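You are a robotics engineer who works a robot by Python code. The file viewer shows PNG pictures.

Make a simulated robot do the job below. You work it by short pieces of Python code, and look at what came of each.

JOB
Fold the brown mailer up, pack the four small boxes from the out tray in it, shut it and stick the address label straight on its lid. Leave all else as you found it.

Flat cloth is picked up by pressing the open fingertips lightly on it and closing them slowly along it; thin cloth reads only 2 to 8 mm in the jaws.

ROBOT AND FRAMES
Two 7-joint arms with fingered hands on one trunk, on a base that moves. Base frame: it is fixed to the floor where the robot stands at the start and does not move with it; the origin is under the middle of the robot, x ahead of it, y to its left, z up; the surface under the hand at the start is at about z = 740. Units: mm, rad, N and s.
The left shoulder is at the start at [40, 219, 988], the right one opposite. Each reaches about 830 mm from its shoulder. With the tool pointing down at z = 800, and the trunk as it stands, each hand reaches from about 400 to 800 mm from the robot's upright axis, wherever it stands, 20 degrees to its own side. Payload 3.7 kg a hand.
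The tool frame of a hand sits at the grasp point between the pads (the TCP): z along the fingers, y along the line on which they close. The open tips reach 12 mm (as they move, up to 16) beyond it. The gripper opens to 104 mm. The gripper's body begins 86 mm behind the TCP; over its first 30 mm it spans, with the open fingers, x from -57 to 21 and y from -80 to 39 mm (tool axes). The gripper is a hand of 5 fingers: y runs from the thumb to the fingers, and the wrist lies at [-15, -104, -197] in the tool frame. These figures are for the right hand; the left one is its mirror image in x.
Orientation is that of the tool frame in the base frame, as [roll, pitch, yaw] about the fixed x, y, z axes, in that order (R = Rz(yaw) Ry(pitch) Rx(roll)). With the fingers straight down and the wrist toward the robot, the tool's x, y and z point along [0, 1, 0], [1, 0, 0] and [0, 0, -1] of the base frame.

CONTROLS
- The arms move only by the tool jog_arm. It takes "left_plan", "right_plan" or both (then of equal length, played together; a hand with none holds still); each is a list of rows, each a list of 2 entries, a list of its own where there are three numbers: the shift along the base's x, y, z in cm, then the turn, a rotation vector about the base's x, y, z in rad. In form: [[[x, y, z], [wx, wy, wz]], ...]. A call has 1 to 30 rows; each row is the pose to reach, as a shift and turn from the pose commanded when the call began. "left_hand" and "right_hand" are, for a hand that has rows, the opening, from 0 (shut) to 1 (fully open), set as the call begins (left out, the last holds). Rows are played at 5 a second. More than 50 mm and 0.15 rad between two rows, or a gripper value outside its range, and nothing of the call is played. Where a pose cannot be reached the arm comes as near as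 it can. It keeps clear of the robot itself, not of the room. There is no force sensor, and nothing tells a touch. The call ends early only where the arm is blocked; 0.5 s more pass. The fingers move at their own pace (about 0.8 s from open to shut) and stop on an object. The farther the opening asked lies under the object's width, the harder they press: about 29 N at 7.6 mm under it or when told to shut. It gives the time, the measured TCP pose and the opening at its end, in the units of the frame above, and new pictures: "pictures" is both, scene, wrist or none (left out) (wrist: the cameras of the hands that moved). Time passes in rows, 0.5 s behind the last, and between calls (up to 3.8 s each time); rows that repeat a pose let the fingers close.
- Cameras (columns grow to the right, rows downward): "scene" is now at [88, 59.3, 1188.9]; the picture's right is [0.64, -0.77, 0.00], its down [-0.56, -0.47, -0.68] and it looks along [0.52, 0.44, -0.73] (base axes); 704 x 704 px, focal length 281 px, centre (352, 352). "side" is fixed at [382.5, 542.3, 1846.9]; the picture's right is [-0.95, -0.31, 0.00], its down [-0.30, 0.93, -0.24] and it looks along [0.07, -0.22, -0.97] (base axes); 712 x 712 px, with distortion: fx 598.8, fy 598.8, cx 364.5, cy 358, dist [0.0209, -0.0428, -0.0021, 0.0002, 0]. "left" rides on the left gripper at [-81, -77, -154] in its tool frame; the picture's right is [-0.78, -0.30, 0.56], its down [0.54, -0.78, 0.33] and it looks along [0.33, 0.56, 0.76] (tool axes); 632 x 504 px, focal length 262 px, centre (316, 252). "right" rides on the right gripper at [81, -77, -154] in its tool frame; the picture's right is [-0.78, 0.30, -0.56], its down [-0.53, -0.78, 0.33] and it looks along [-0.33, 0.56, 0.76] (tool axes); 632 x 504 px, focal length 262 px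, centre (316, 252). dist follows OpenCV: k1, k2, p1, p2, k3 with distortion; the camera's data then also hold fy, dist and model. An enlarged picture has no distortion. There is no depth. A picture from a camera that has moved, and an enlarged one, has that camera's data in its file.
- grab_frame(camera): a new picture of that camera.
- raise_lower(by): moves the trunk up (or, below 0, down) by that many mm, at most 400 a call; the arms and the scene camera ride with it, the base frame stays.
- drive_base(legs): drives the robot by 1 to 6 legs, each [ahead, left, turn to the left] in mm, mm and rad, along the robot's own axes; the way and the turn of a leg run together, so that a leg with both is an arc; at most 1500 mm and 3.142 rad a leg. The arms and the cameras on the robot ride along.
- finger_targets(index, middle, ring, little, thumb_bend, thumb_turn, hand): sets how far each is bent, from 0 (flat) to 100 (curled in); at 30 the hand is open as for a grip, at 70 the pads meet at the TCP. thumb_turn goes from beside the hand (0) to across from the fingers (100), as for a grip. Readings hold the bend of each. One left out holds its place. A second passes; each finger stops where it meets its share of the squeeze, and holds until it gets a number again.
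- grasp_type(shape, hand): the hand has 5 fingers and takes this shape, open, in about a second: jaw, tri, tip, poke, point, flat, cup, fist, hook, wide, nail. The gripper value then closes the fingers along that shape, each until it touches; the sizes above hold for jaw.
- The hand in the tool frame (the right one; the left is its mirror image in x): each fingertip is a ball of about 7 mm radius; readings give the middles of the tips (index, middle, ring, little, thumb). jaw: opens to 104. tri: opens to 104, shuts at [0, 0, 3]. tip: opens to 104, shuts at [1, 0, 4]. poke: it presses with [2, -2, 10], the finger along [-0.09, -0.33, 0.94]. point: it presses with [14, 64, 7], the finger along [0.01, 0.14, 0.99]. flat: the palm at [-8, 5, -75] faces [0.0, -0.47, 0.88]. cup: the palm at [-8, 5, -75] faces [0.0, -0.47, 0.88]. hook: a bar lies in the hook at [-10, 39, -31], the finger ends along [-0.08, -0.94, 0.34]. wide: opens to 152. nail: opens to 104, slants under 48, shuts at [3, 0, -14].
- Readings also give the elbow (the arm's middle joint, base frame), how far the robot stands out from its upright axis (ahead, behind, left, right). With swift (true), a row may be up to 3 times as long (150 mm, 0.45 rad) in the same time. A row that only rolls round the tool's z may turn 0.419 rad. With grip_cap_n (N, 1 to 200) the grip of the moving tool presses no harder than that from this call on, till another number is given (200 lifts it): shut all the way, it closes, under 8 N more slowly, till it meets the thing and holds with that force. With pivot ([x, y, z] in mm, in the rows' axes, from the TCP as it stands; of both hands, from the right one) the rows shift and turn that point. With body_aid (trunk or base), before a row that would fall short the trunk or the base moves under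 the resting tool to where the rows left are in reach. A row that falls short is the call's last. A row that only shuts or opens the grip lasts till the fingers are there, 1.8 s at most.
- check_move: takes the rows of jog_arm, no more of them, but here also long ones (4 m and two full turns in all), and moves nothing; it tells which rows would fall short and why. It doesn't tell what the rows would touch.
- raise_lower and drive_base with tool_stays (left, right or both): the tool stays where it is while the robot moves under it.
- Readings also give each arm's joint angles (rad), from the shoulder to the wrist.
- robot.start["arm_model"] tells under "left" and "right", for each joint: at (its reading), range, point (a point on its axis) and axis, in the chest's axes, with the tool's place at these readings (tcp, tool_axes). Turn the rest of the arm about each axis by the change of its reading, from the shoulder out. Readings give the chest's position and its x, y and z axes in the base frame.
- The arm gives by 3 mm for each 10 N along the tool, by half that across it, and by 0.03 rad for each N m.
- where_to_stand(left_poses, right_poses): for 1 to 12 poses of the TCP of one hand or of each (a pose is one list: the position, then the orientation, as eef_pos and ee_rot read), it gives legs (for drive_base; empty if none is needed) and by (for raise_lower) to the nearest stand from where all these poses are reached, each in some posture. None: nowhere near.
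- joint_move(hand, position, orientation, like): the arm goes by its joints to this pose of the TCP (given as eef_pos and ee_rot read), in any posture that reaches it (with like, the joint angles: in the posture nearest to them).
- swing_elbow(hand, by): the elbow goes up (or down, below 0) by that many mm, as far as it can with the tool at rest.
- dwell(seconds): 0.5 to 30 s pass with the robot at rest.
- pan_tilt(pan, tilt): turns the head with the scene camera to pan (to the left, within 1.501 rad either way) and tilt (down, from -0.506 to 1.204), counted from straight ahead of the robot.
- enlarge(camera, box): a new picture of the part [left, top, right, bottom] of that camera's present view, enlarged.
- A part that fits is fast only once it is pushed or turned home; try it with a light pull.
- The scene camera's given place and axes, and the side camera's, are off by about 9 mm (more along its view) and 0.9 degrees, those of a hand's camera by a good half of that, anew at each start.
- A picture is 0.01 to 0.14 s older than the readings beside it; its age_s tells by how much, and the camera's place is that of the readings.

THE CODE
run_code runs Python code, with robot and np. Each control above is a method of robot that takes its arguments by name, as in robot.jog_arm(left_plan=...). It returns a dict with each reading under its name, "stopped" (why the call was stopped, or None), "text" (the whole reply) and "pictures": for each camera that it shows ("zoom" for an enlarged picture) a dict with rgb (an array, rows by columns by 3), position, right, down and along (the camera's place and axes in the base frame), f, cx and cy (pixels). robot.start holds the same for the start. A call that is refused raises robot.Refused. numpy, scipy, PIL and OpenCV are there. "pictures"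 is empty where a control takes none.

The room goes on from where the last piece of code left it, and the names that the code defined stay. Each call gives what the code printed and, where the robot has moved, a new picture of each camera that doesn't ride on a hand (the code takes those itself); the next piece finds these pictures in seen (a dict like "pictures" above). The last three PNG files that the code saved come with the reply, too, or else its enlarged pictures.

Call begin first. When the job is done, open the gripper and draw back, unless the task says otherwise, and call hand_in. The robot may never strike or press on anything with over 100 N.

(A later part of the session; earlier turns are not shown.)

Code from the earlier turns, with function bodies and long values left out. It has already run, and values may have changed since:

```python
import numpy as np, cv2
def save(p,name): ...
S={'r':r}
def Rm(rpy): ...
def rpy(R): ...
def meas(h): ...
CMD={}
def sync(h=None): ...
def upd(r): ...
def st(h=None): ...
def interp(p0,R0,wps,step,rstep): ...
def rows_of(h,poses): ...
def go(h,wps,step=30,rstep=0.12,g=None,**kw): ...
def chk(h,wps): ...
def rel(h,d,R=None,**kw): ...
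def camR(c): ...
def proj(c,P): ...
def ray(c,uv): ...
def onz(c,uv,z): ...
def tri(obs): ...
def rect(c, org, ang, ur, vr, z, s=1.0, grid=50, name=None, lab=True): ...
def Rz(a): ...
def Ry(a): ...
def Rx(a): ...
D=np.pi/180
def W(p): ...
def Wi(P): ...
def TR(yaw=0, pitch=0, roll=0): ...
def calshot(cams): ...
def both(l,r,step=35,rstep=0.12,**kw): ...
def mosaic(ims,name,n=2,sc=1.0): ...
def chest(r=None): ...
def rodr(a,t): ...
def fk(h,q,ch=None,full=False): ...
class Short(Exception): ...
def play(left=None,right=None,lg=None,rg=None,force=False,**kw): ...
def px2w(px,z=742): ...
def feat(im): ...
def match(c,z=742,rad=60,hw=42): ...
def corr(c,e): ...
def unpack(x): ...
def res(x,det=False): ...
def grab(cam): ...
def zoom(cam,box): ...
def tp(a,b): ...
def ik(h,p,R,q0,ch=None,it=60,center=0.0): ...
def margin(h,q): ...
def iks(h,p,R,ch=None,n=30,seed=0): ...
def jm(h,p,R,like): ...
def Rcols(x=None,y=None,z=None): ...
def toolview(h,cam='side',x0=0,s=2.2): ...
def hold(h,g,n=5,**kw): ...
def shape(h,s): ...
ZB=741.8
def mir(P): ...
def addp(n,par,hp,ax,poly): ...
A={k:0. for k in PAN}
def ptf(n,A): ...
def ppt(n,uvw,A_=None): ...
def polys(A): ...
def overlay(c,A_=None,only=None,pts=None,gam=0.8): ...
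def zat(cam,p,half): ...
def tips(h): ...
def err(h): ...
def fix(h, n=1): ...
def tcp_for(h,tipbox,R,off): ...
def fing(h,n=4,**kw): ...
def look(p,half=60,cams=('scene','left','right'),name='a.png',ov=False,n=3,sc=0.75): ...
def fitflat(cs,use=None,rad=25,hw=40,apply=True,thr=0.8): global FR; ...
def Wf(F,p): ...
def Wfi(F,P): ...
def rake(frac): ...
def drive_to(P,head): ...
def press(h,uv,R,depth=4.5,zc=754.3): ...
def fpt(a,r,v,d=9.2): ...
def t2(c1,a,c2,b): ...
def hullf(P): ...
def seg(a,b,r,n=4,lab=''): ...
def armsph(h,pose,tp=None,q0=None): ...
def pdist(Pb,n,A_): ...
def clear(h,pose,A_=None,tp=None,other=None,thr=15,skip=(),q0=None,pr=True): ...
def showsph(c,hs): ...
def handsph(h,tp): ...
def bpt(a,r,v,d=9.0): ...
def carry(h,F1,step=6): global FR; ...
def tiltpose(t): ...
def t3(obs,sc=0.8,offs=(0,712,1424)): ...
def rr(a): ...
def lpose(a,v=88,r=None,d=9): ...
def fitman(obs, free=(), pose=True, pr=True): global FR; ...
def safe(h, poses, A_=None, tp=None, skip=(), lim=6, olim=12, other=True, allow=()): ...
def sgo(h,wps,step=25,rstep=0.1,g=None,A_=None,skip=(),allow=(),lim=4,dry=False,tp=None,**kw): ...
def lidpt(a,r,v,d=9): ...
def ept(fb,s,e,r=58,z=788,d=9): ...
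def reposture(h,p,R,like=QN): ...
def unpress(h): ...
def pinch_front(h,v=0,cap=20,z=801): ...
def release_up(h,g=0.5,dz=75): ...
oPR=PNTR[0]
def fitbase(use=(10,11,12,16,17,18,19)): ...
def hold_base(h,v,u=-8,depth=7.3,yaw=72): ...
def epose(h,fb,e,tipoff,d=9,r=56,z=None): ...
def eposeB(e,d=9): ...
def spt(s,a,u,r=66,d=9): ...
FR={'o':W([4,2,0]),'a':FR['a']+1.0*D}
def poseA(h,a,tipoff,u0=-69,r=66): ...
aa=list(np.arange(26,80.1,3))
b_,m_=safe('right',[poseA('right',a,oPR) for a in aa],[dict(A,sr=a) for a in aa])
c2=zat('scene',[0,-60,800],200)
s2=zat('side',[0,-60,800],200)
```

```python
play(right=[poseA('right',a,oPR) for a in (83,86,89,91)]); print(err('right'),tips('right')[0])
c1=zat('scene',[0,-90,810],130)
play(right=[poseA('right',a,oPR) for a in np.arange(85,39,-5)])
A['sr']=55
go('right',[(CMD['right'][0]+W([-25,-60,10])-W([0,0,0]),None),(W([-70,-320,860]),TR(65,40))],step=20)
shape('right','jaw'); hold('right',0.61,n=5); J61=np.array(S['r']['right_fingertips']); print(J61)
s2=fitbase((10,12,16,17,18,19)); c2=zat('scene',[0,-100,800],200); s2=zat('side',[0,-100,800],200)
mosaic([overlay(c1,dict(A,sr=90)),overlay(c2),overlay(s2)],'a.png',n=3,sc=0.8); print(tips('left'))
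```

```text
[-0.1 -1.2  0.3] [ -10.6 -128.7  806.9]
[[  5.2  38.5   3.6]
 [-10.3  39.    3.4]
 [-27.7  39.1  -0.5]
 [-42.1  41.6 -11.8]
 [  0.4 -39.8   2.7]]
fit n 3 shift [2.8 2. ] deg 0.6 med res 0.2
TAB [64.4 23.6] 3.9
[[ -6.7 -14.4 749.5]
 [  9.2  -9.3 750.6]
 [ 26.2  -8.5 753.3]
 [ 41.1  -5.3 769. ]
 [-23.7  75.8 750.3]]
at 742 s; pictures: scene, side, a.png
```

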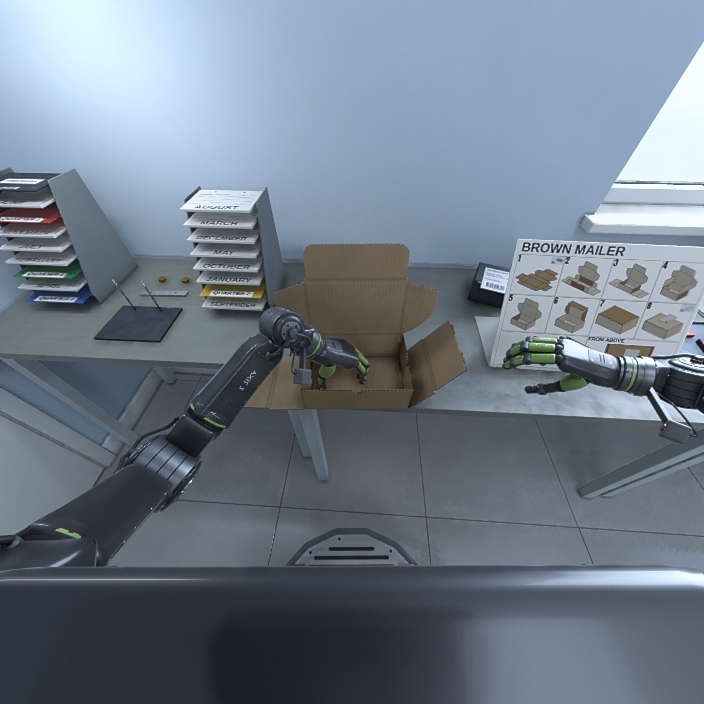

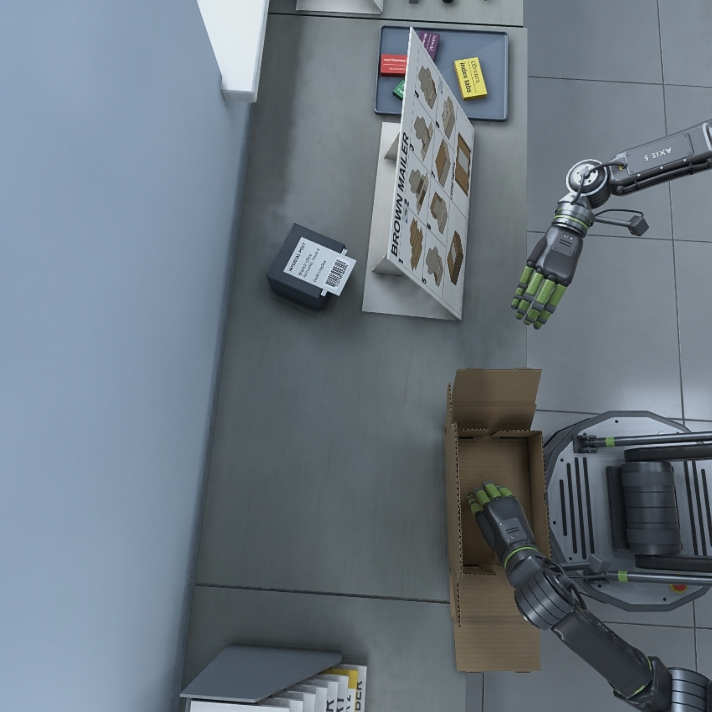

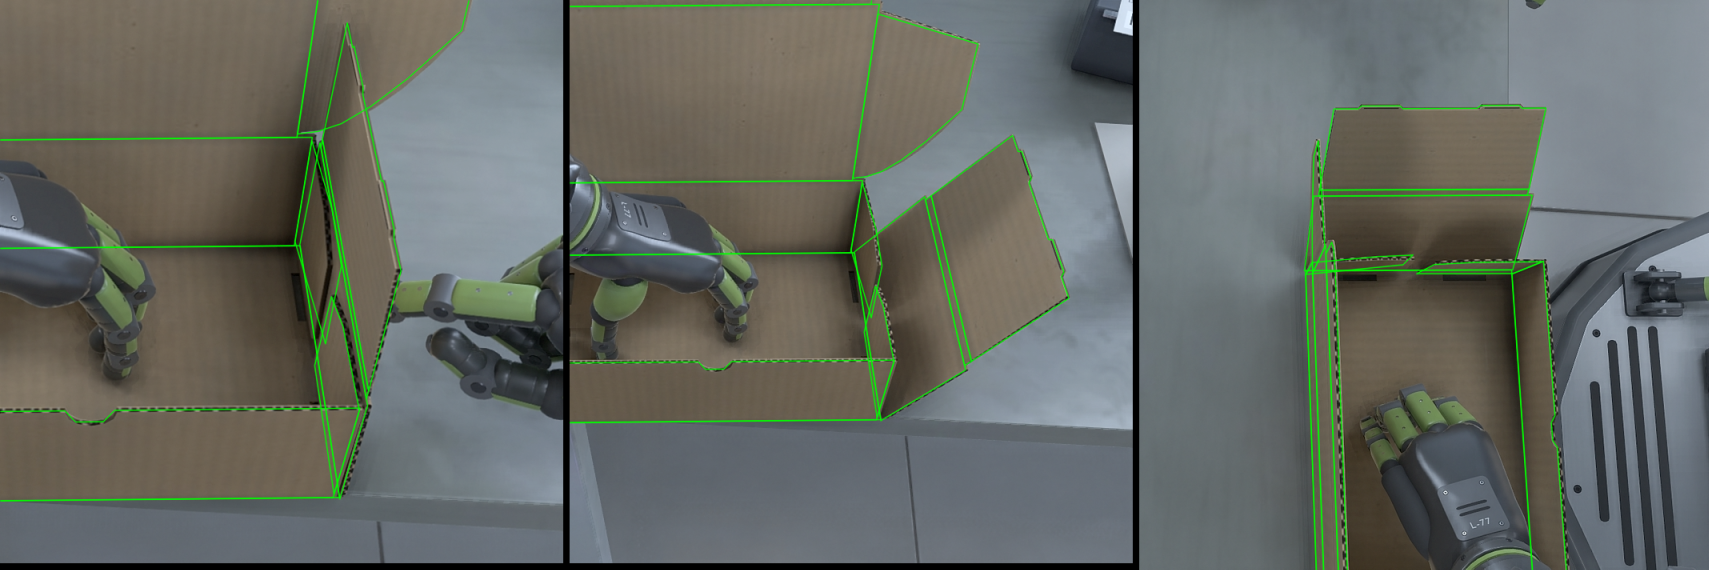

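```python
unpress('left'); go('left',(W([-10,46,765]),TR(-72,0.5)),step=10); go('left',(W([-10,46,747]),None),step=6); print(err('left'),tips('left').round(0).tolist())
def rollpose(h,a,psi,r=55,u=-12,yaw=86,dz=0):
    # a: outer wall angle; psi: bend over the rim. returns pose, opening, model angles
    s=1 if h=='left' else -1; k='l' if s>0 else 'r'
    Ak=dict(A,**{'s'+k:a,'r'+k:psi/2,'i'+k:psi/2})
    tip=ppt('i'+k,[u,s*(203+r),-9.0],Ak); tip[2]+=dz
    th=np.interp(a+psi,[50,90,120,150,180,200,225,250],[58,58,50,40,30,20,5,0])
    w=78. if psi<=90 else min(78.,(126.8-s*tip[1])/np.cos(th*D))
    R=TR(-s*yaw,th); return tcp_for(h,tip,R,[0,w/2,3.5]),(w-14.6)/104,Ak
def jawtips(h,g):
    y=52*g+7.3; m=-1 if h=='left' else 1
    return np.array([[5.5*m,y,3.5],[-10.5*m,y,3.5],[-27.7*m,y,-0.5],[-42.5*m,y+2,-12],[0,-y,2.7]])
for a,psi in [(48,0),(70,0),(90,0),(90,30),(90,60),(90,90),(90,110),(90,135),(90,160),(90,178)]:
    ps,g,Ak=rollpose('right',a,psi); print(a,psi,round(g,2),Wi(ps[0]),safe('right',[ps],[Ak],tp=jawtips('right',g)))
print(chk('right',[rollpose('right',a,psi)[0] for a,psi in [(48,0),(70,0),(90,0),(90,30),(90,60),(90,90),(90,110),(90,135),(90,160),(90,178)]]).split('\n')[0])
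```

```text
[-1.8 -2.1  7.5] [[-3.0, -1.0, 751.0], [13.0, 4.0, 752.0], [29.0, 7.0, 754.0], [44.0, 11.0, 770.0], [-26.0, 90.0, 751.0]]
48 0 0.61 [ -13.6 -241.9  808.7] (['ir'], 'ir-f1 -7@0')
70 0 0.61 [ -13.6 -197.8  839.2] (['ir'], 'ir-tip0 -0@0')
90 0 0.61 [ -13.6 -150.4  850.8] (['ir'], 'ir-tip0 -0@0')
90 30 0.61 [ -13.9 -124.2  851.3] (['ir'], 'ir-tip0 -0@0')
90 60 0.61 [ -14.2 -103.7  839.1] (['sr', 'ir'], 'ir-tip0 -0@0; sr-tip4 5@0; rr-tip4 8@0; efr-tip4 8@0; ebr-tip4 19@0')
90 90 0.61 [-14.5 -94.  817.8] (['efr', 'sr', 'ir'], 'sr-tip4 -1@0; ir-tip0 0@0; efr-tip4 3@0; rr-th 15@0; ebr-tip4 17@0')
90 110 0.56 [-14.5 -93.6 804.9] (['efr', 'sr', 'ir'], 'ir-tip1 -0@0; sr-tip4 0@0; efr-tip4 3@0; ebr-tip4 17@0; rr-th 17@0')
90 135 0.44 [-14.1 -97.1 791.6] (['efr', 'sr', 'ir'], 'ir-tip1 -0@0; sr-tip4 -0@0; efr-tip4 3@0; rr-th 12@0; ebr-tip4 16@0')
90 160 0.27 [ -13.5 -105.7  776.9] (['efr', 'sr', 'ir'], 'ir-tip1 -1@0; sr-tip4 -0@0; efr-tip4 3@0; rr-th 11@0; ebr-tip4 14@0')
90 178 0.11 [ -12.9 -113.8  770. ] (['efr', 'sr', 'ir'], 'ir-tip2 -2@0; sr-tip4 -0@0; efr-tip4 3@0; ebr-tip3 8@0; rr-th 13@0; base-tip0 16@0; table-tip0 19@0')
every row is in reach
at 744 s; pictures: scene, side
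```

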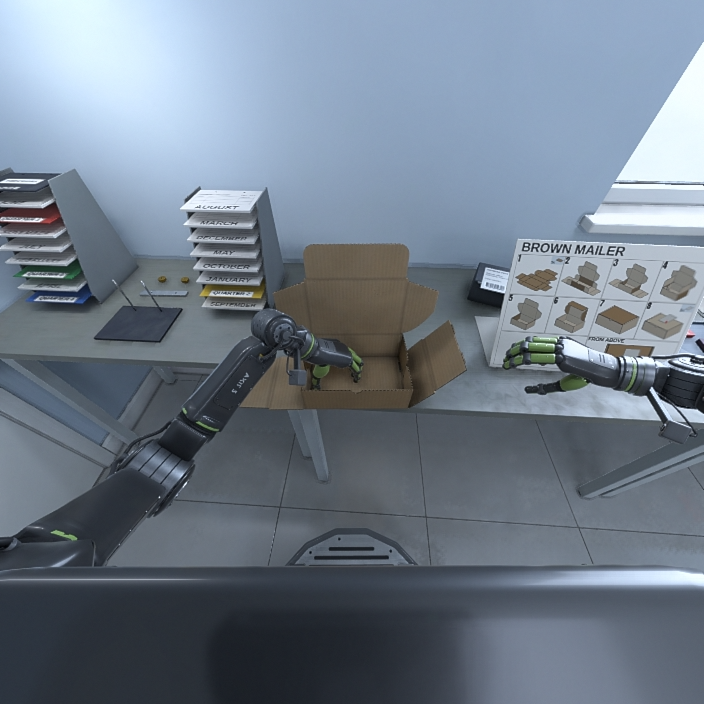

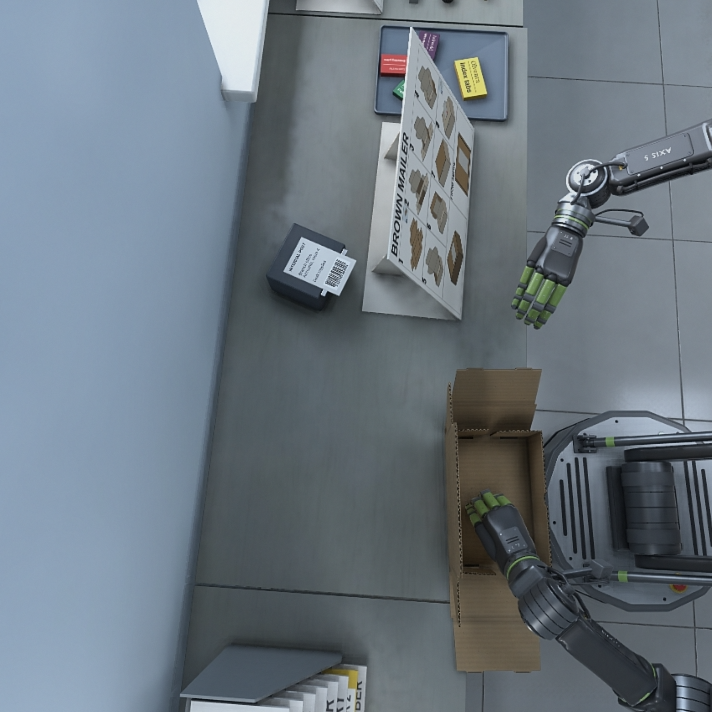

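```python
ps=rollpose('right',42,0)[0]
sgo('right',[(ps[0]+W([0,-25,5])-W([0,0,0]),ps[1]),ps],step=20); fix('right')
play(right=[rollpose('right',a,0)[0] for a in np.arange(45,90.1,3)]+[rollpose('right',90,p)[0] for p in np.arange(5,45.1,5)])
ps,g,Ak=rollpose('right',90,45); print(err('right'),tips('right').round(0).tolist())
c1=overlay(zat('scene',[0,-80,820],130),Ak); l1=overlay(zat('left',[0,-90,820],100),Ak)
play(right=[rollpose('right',90,p)[0] for p in np.arange(50,90.1,5)])
ps,g,Ak=rollpose('right',90,90); print(err('right'),tips('right').round(0).tolist())
c2=overlay(zat('scene',[0,-80,820],130),Ak); l2=overlay(zat('right',[0,-90,820],100),Ak)
mosaic([c1,l1,c2,l2],'a.png',n=2,sc=0.85)
```

```text
[ 1.  -0.2  0. ] [[-17.0, -82.0, 871.0], [0.0, -84.0, 870.0], [16.0, -88.0, 875.0], [31.0, -95.0, 884.0], [-15.0, -139.0, 815.0]]
[-0.  -1.3  0. ] [[-18.0, -59.0, 834.0], [-1.0, -61.0, 834.0], [15.0, -64.0, 838.0], [30.0, -68.0, 849.0], [-17.0, -128.0, 794.0]]
at 755 s; pictures: scene, side, a.png
```

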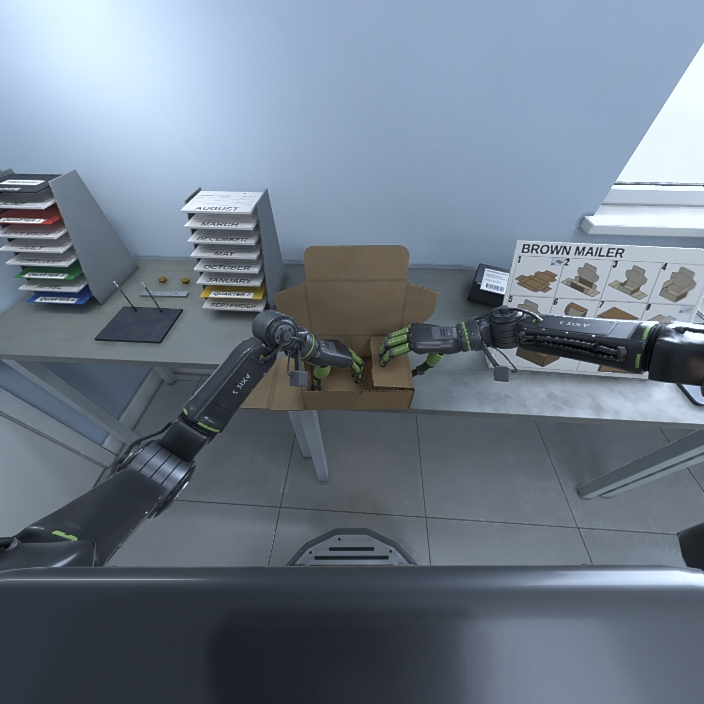

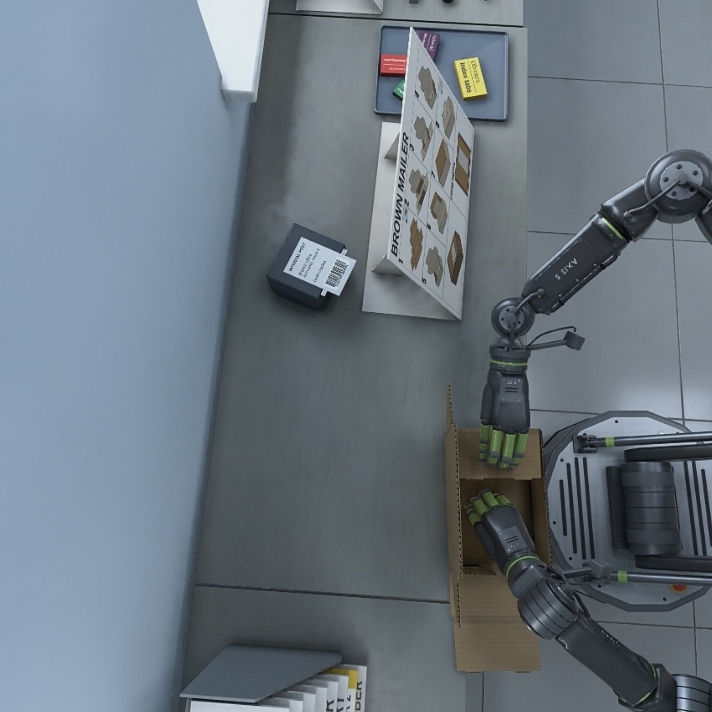

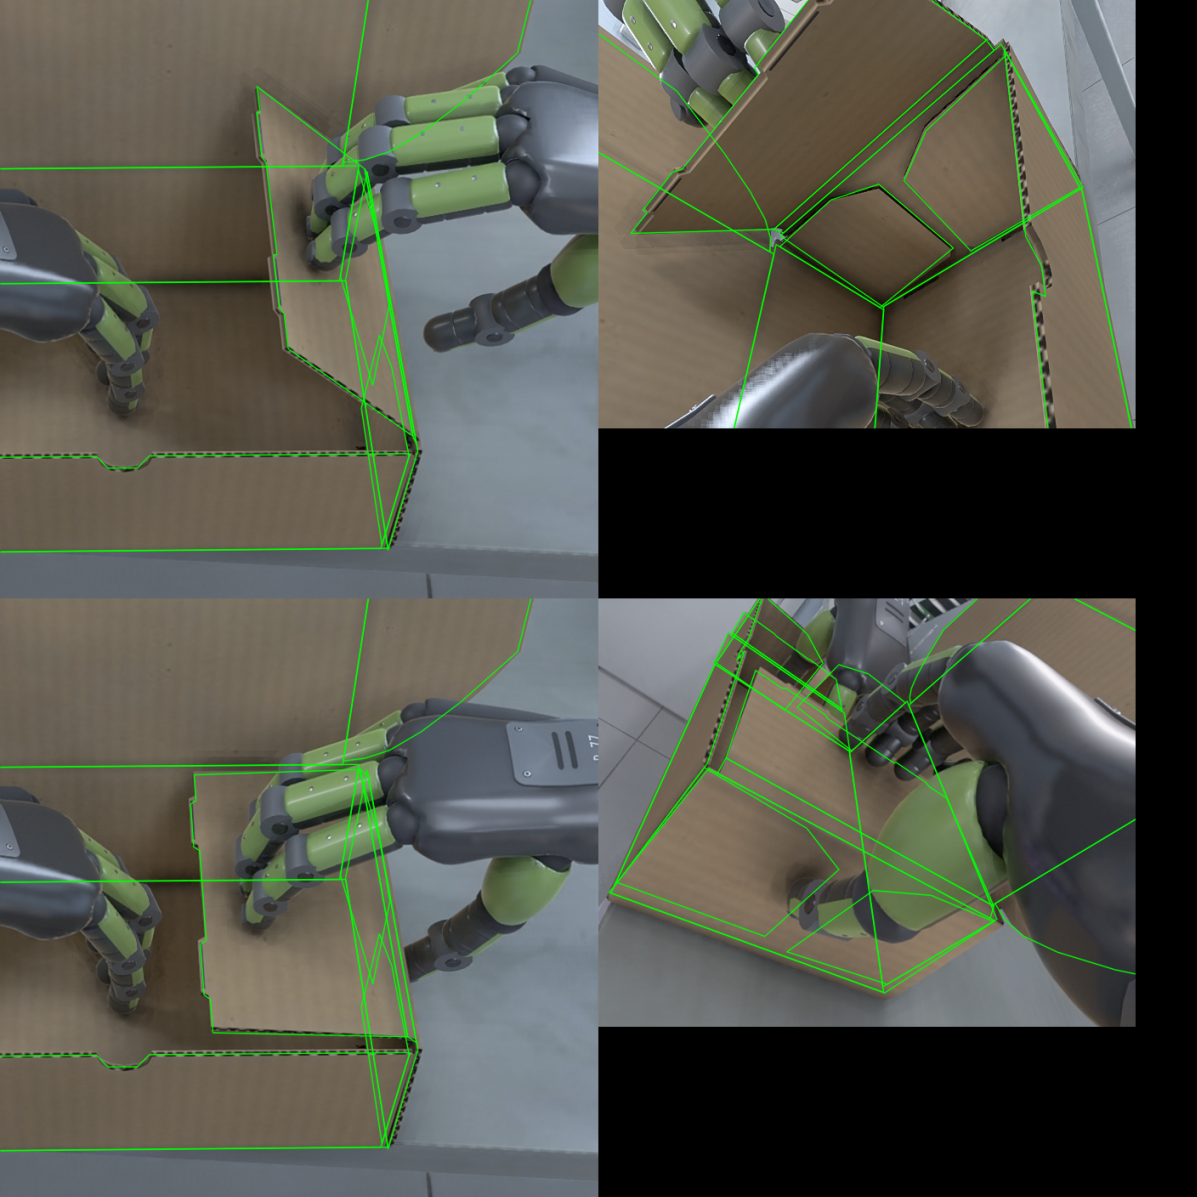

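```python
def rollstep(h,p0,p1,cap=20,**kw):
    ps,g,Ak=rollpose(h,90,p1,**kw); L=[rollpose(h,90,p,**kw)[0] for p in np.linspace(p0,p1,4)[1:]]
    play(**{h:L,('lg' if h=='left' else 'rg'):max(0,g)},grip_cap_n=cap)
    t=tips(h); print(p1,'g %.2f w %.1f'%(g,S['r'][h+'_grip_width']),'err',err(h),'idx',t[0].round(0),'mid',t[1].round(0),'th',t[4].round(0)); return Ak
ims=[]
for p0,p1 in [(90,108),(108,122),(122,135),(135,145),(145,154),(154,162)]:
    Ak=rollstep('right',p0,p1)
    if p1 in (135,162): ims+=[overlay(zat('scene',[0,-80,790],120),Ak,only=['ir','sr']),overlay(zat('left',[0,-90,780],100),Ak,only=['ir','sr'])]
mosaic(ims,'a.png',n=2,sc=0.85)
```

```text
108 g 0.57 w 56.3 err [-0.1 -0.9  0.3] idx [-18. -60. 815.] mid [ -1. -59. 815.] th [ -17. -127.  791.]
122 g 0.51 w 51.3 err [ 0.1 -1.   1.9] idx [-18. -63. 804.] mid [ -1. -62. 803.] th [ -16. -128.  789.]
135 g 0.44 w 44.3 err [-0.7  0.2  1. ] idx [-20. -69. 792.] mid [ -2. -67. 790.] th [ -16. -127.  787.]
145 g 0.38 w 38.2 err [-0.1 -0.8  1.7] idx [-17. -76. 784.] mid [ -1. -75. 784.] th [ -15. -127.  783.]
154 g 0.31 w 28.6 err [-0.  -0.2  1.1] idx [-18. -85. 778.] mid [ -1. -83. 779.] th [ -15. -121.  779.]
162 g 0.25 w 24.9 err [-1.3  2.7  3.2] idx [-20. -85. 775.] mid [ -3. -84. 776.] th [ -16. -122.  777.]
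at 761 s; pictures: scene, side, a.png
```

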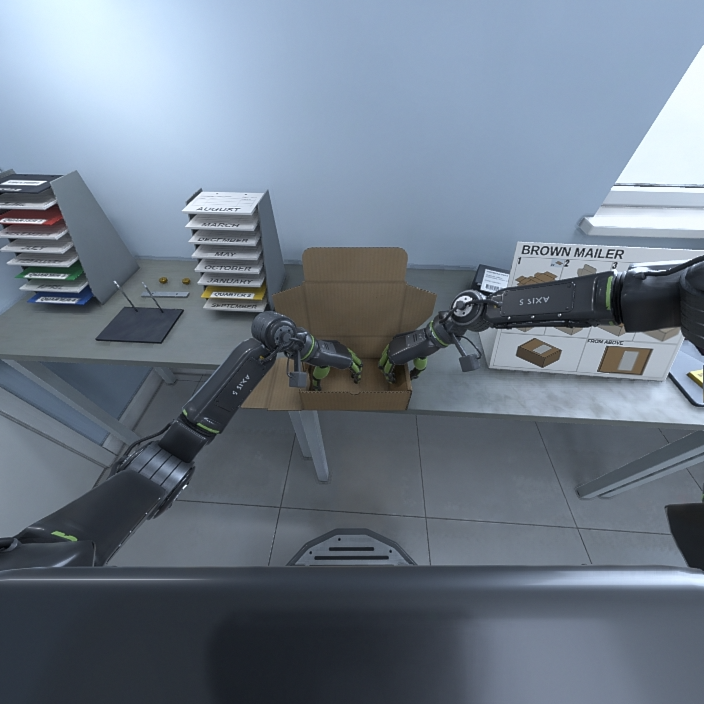

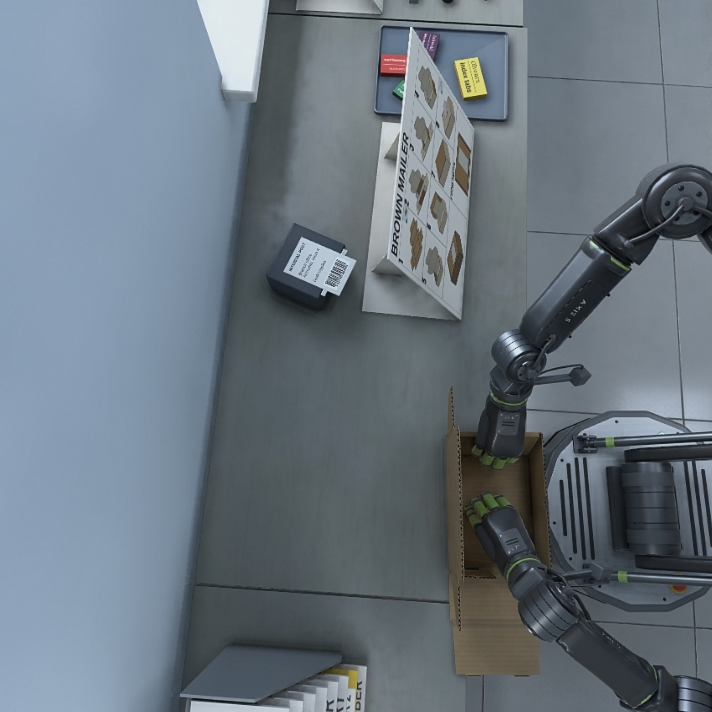

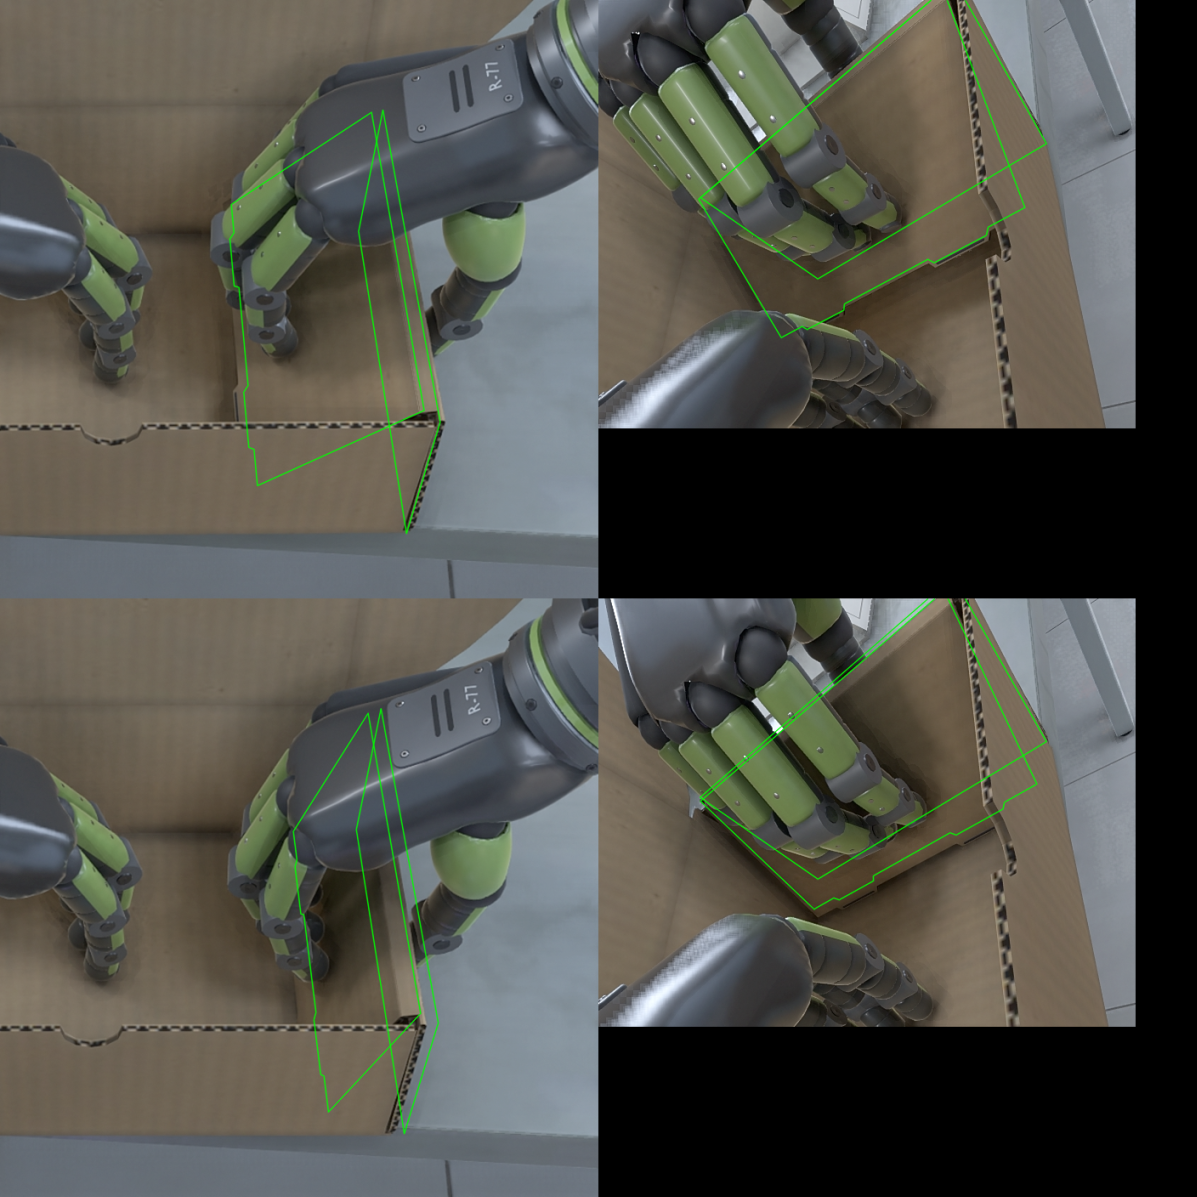

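```python
fitbase((10,12,16,18)); print(tips('right').round(0).tolist())
for p0,p1 in [(158,166),(166,173),(173,180)]:
    Ak=rollstep('right',p0,p1)
hold('right',0.0,n=4,grip_cap_n=20); t=tips('right'); print(S['r']['right_grip_width'],t.round(0).tolist(),err('right'))
mosaic([overlay(zat('scene',[0,-80,790],120),Ak,only=['ir','sr']),overlay(zat('left',[0,-100,770],80),Ak,only=['ir','sr'])],'a.png')
```

```text
fit n 2 shift [-1.2  5.8] deg -0.6 med res 0.13
TAB [62.8 29.3] 3.3
[[-18.0, -91.0, 775.0], [-1.0, -89.0, 776.0], [17.0, -91.0, 780.0], [31.0, -95.0, 791.0], [-13.0, -127.0, 777.0]]
166 g 0.22 w 24.0 err [2.2 0.5 2.8] idx [-17. -90. 774.] mid [  1. -89. 774.] th [ -11. -128.  773.]
173 g 0.15 w 21.7 err [1.9 2.1 4.7] idx [-17. -94. 773.] mid [ -2. -92. 773.] th [ -12. -126.  774.]
180 g 0.09 w 21.6 err [1.2 4.  6.7] idx [-17. -93. 774.] mid [ -2. -94. 773.] th [ -13. -127.  775.]
21.7 [[-17.0, -93.0, 774.0], [-2.0, -94.0, 773.0], [17.0, -92.0, 776.0], [32.0, -98.0, 788.0], [-13.0, -127.0, 775.0]] [1.2 4.  6.7]
at 766 s; pictures: scene, side, a.png
```

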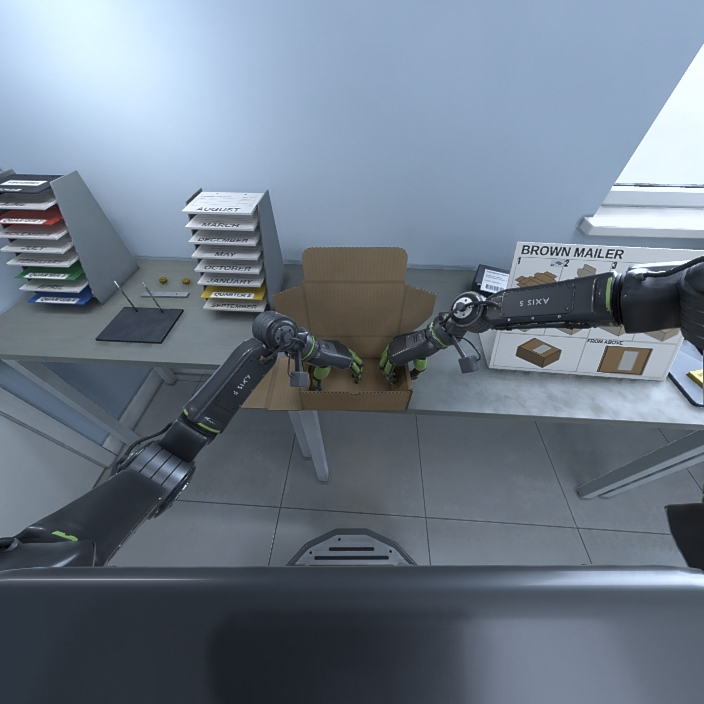

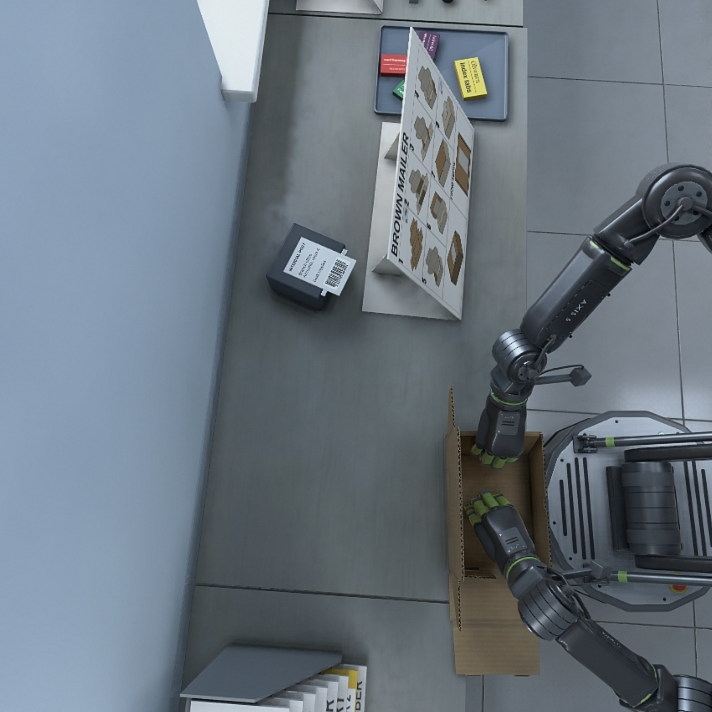

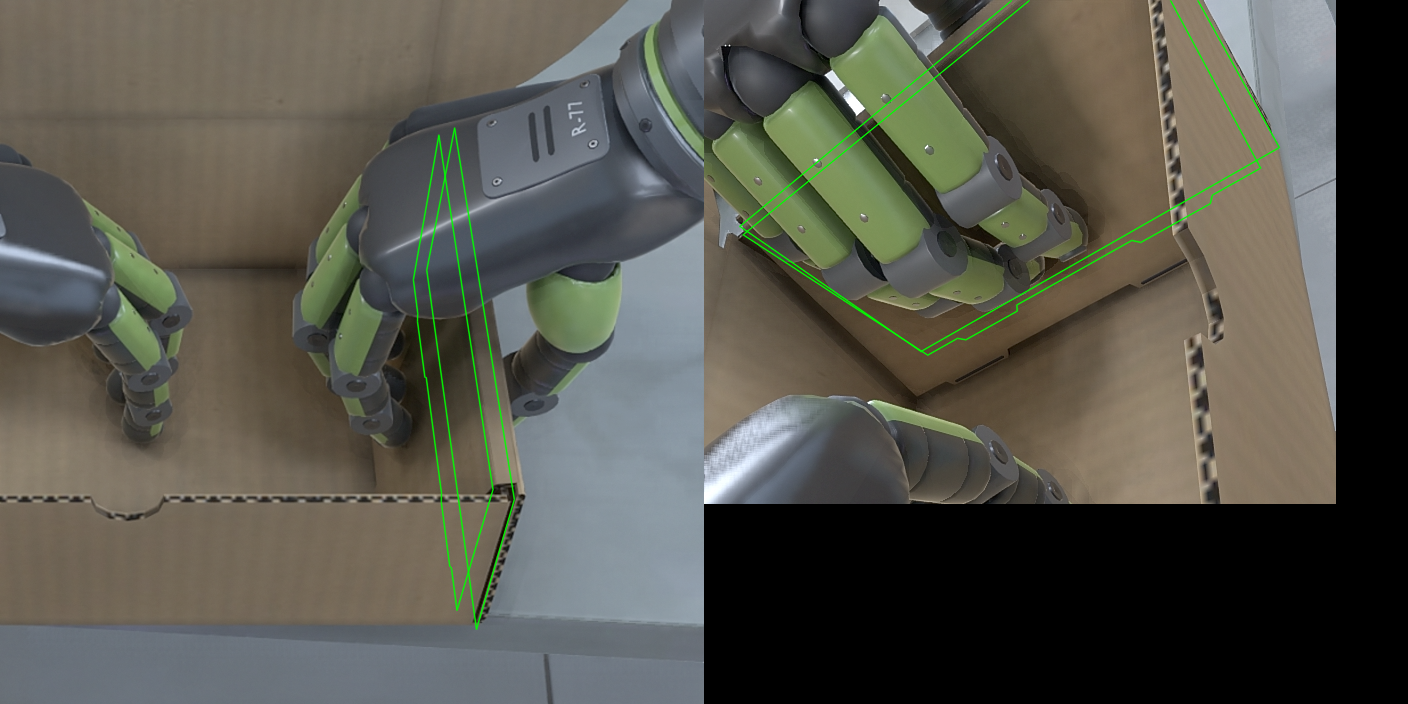

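```python
for dz,dv in [(5,2),(4,0),(2,0)]:
    go('right',(CMD['right'][0]+W([0,dv,dz])-W([0,0,0]),None),step=3,g=0.0,grip_cap_n=20); t=tips('right'); print(S['r']['right_grip_width'],t.round(0).tolist(),err('right'))
mosaic([overlay(zat('scene',[0,-80,790],120),Ak,only=['ir','sr']),overlay(zat('left',[0,-100,770],80),Ak,only=['ir','sr'])],'a.png')
```

```text
21.8 [[-17.0, -94.0, 774.0], [-2.0, -94.0, 773.0], [16.0, -93.0, 776.0], [32.0, -98.0, 789.0], [-13.0, -127.0, 775.0]] [1.  1.8 2.1]
21.3 [[-18.0, -94.0, 774.0], [-1.0, -94.0, 774.0], [15.0, -93.0, 776.0], [30.0, -99.0, 789.0], [-15.0, -128.0, 774.0]] [-0.2  1.2 -2.3]
21.1 [[-18.0, -94.0, 774.0], [-1.0, -94.0, 774.0], [15.0, -95.0, 777.0], [30.0, -99.0, 789.0], [-14.0, -127.0, 774.0]] [-0.4  1.1 -4.2]
at 768 s; pictures: scene, side, a.png
```

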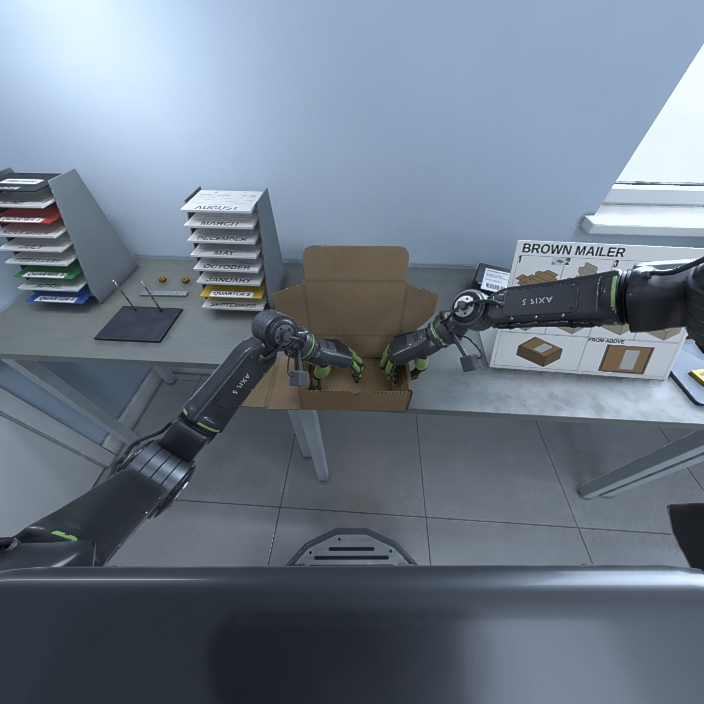

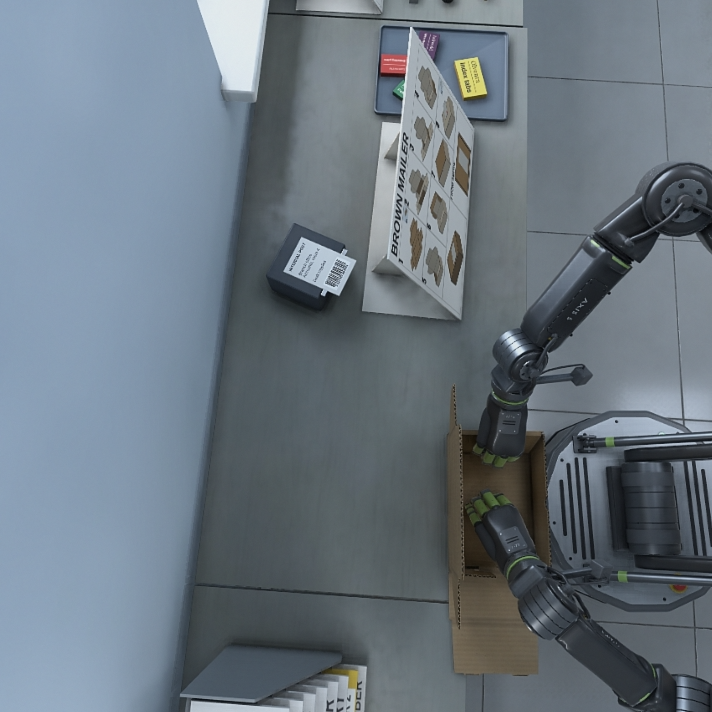

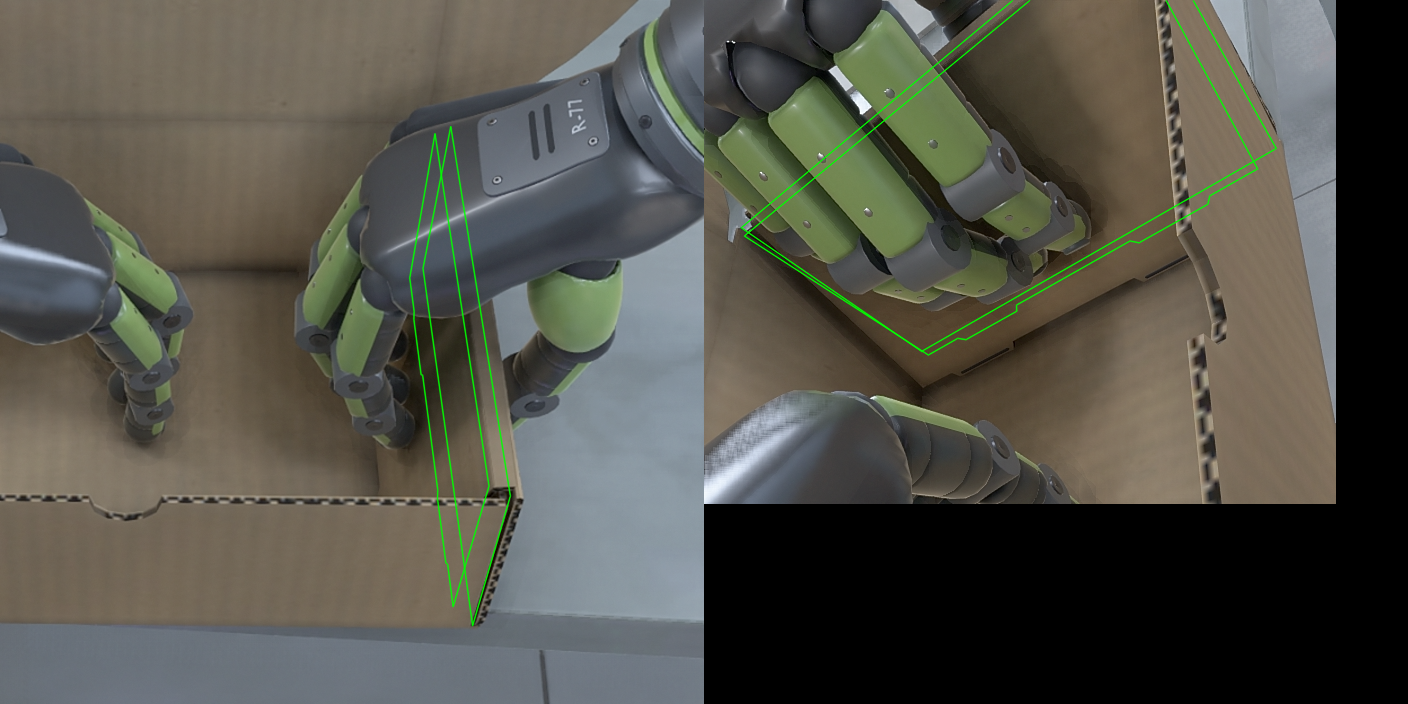

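```python
go('right',(CMD['right'][0]+[0,0,-3],None),step=3,g=0.0,grip_cap_n=200); r=hold('right',0.0,n=8,grip_cap_n=200); t=tips('right'); print(S['r']['right_grip_width'],t.round(0).tolist(),err('right'),S['r']['right_bend'])
print(r['text'][:200])
mosaic([zat('left',[40,-95,745],35),zat('left',[-35,-95,745],35),zat('scene',[-70,-113,815],25),zat('side',[-60,-110,815],40)],'a.png',sc=0.85)
```

```text
8.5 [[-20.0, -106.0, 772.0], [-2.0, -105.0, 773.0], [16.0, -105.0, 777.0], [29.0, -106.0, 789.0], [-15.0, -124.0, 774.0]] [-0.3 -1.  -1.8] [70.0, 69.0, 68.0, 69.0, 66.0, 100.0]
time_s: 771.2
left_eef_pos: [149.9, 504.1, 755.3]
left_ee_rot: [3.131, -0.005, 0.627]
left_grip_width: 79.9
left_shape: jaw
left_bend: [40.0, 41.0, 40.0, 40.0, 39.0, 99.0]
left_fingertips: [[-5.6, 44.
at 771 s; pictures: scene, side, a.png
```

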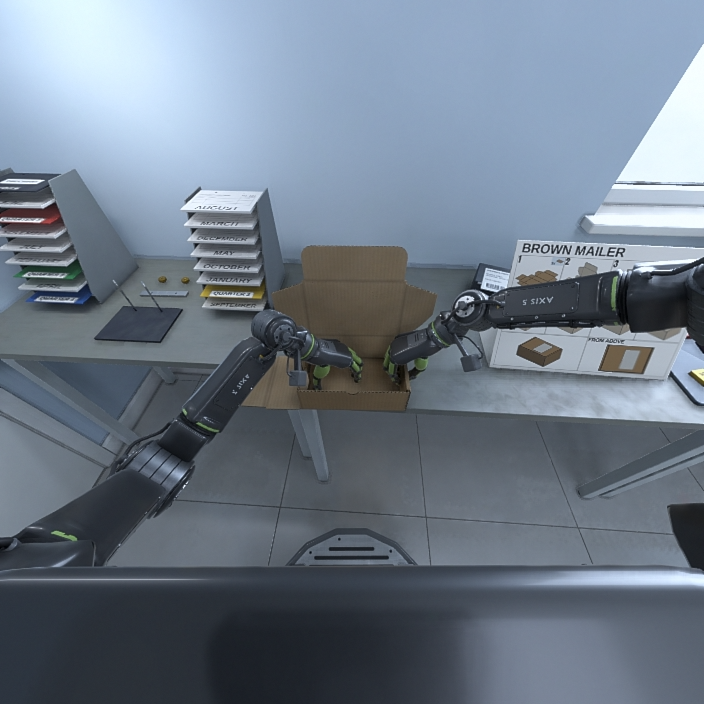

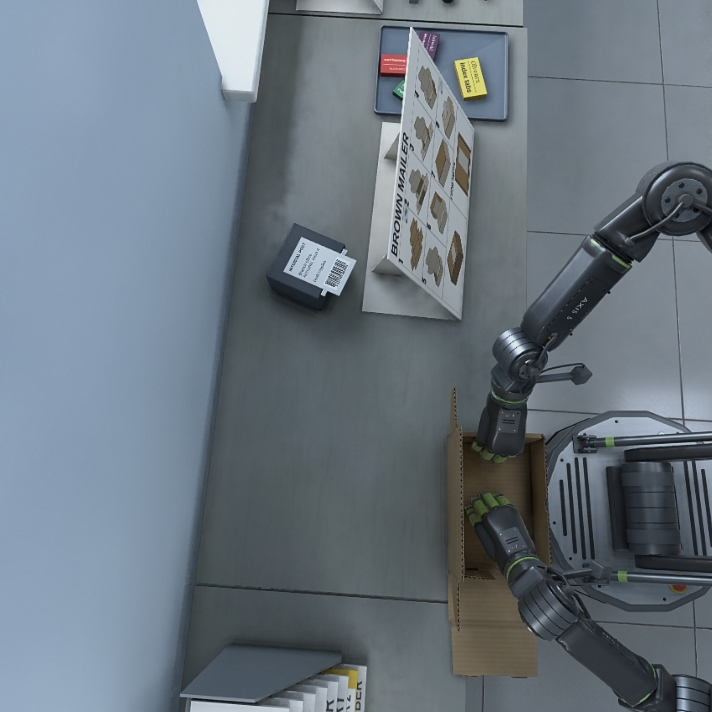

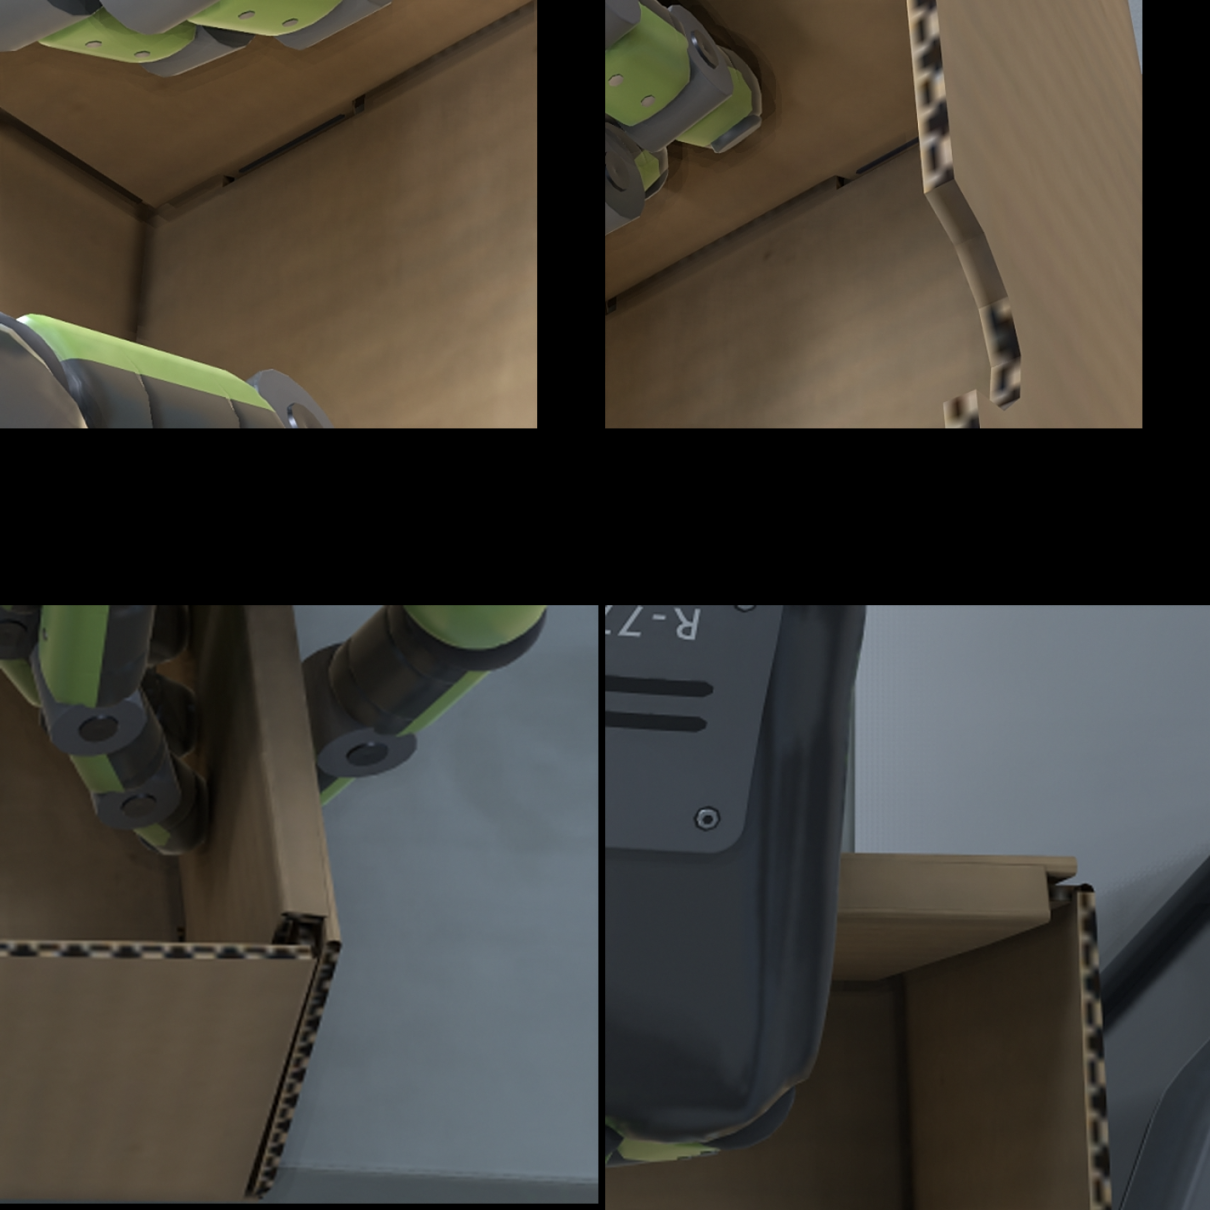

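```python
hold('right',0.45,n=6); rel('right',[0,0,80],step=20)
A.update(sr=90,rr=90,ir=90,ebr=90,efr=90)
sgo('right',[(W([-60,-200,900]),TR(60,10))]); upd(robot.dwell(seconds=2))
s2=fitbase((10,12,16,18))
mosaic([zat('left',[0,-105,760],70),overlay(zat('scene',[0,0,790],180)),overlay(zat('side',[0,0,790],180))],'a.png',n=3,sc=0.8)
```

```text
fit n 2 shift [0.3 1.5] deg -0.8 med res 0.13
TAB [63.  30.8] 2.5
at 779 s; pictures: scene, side, a.png
```

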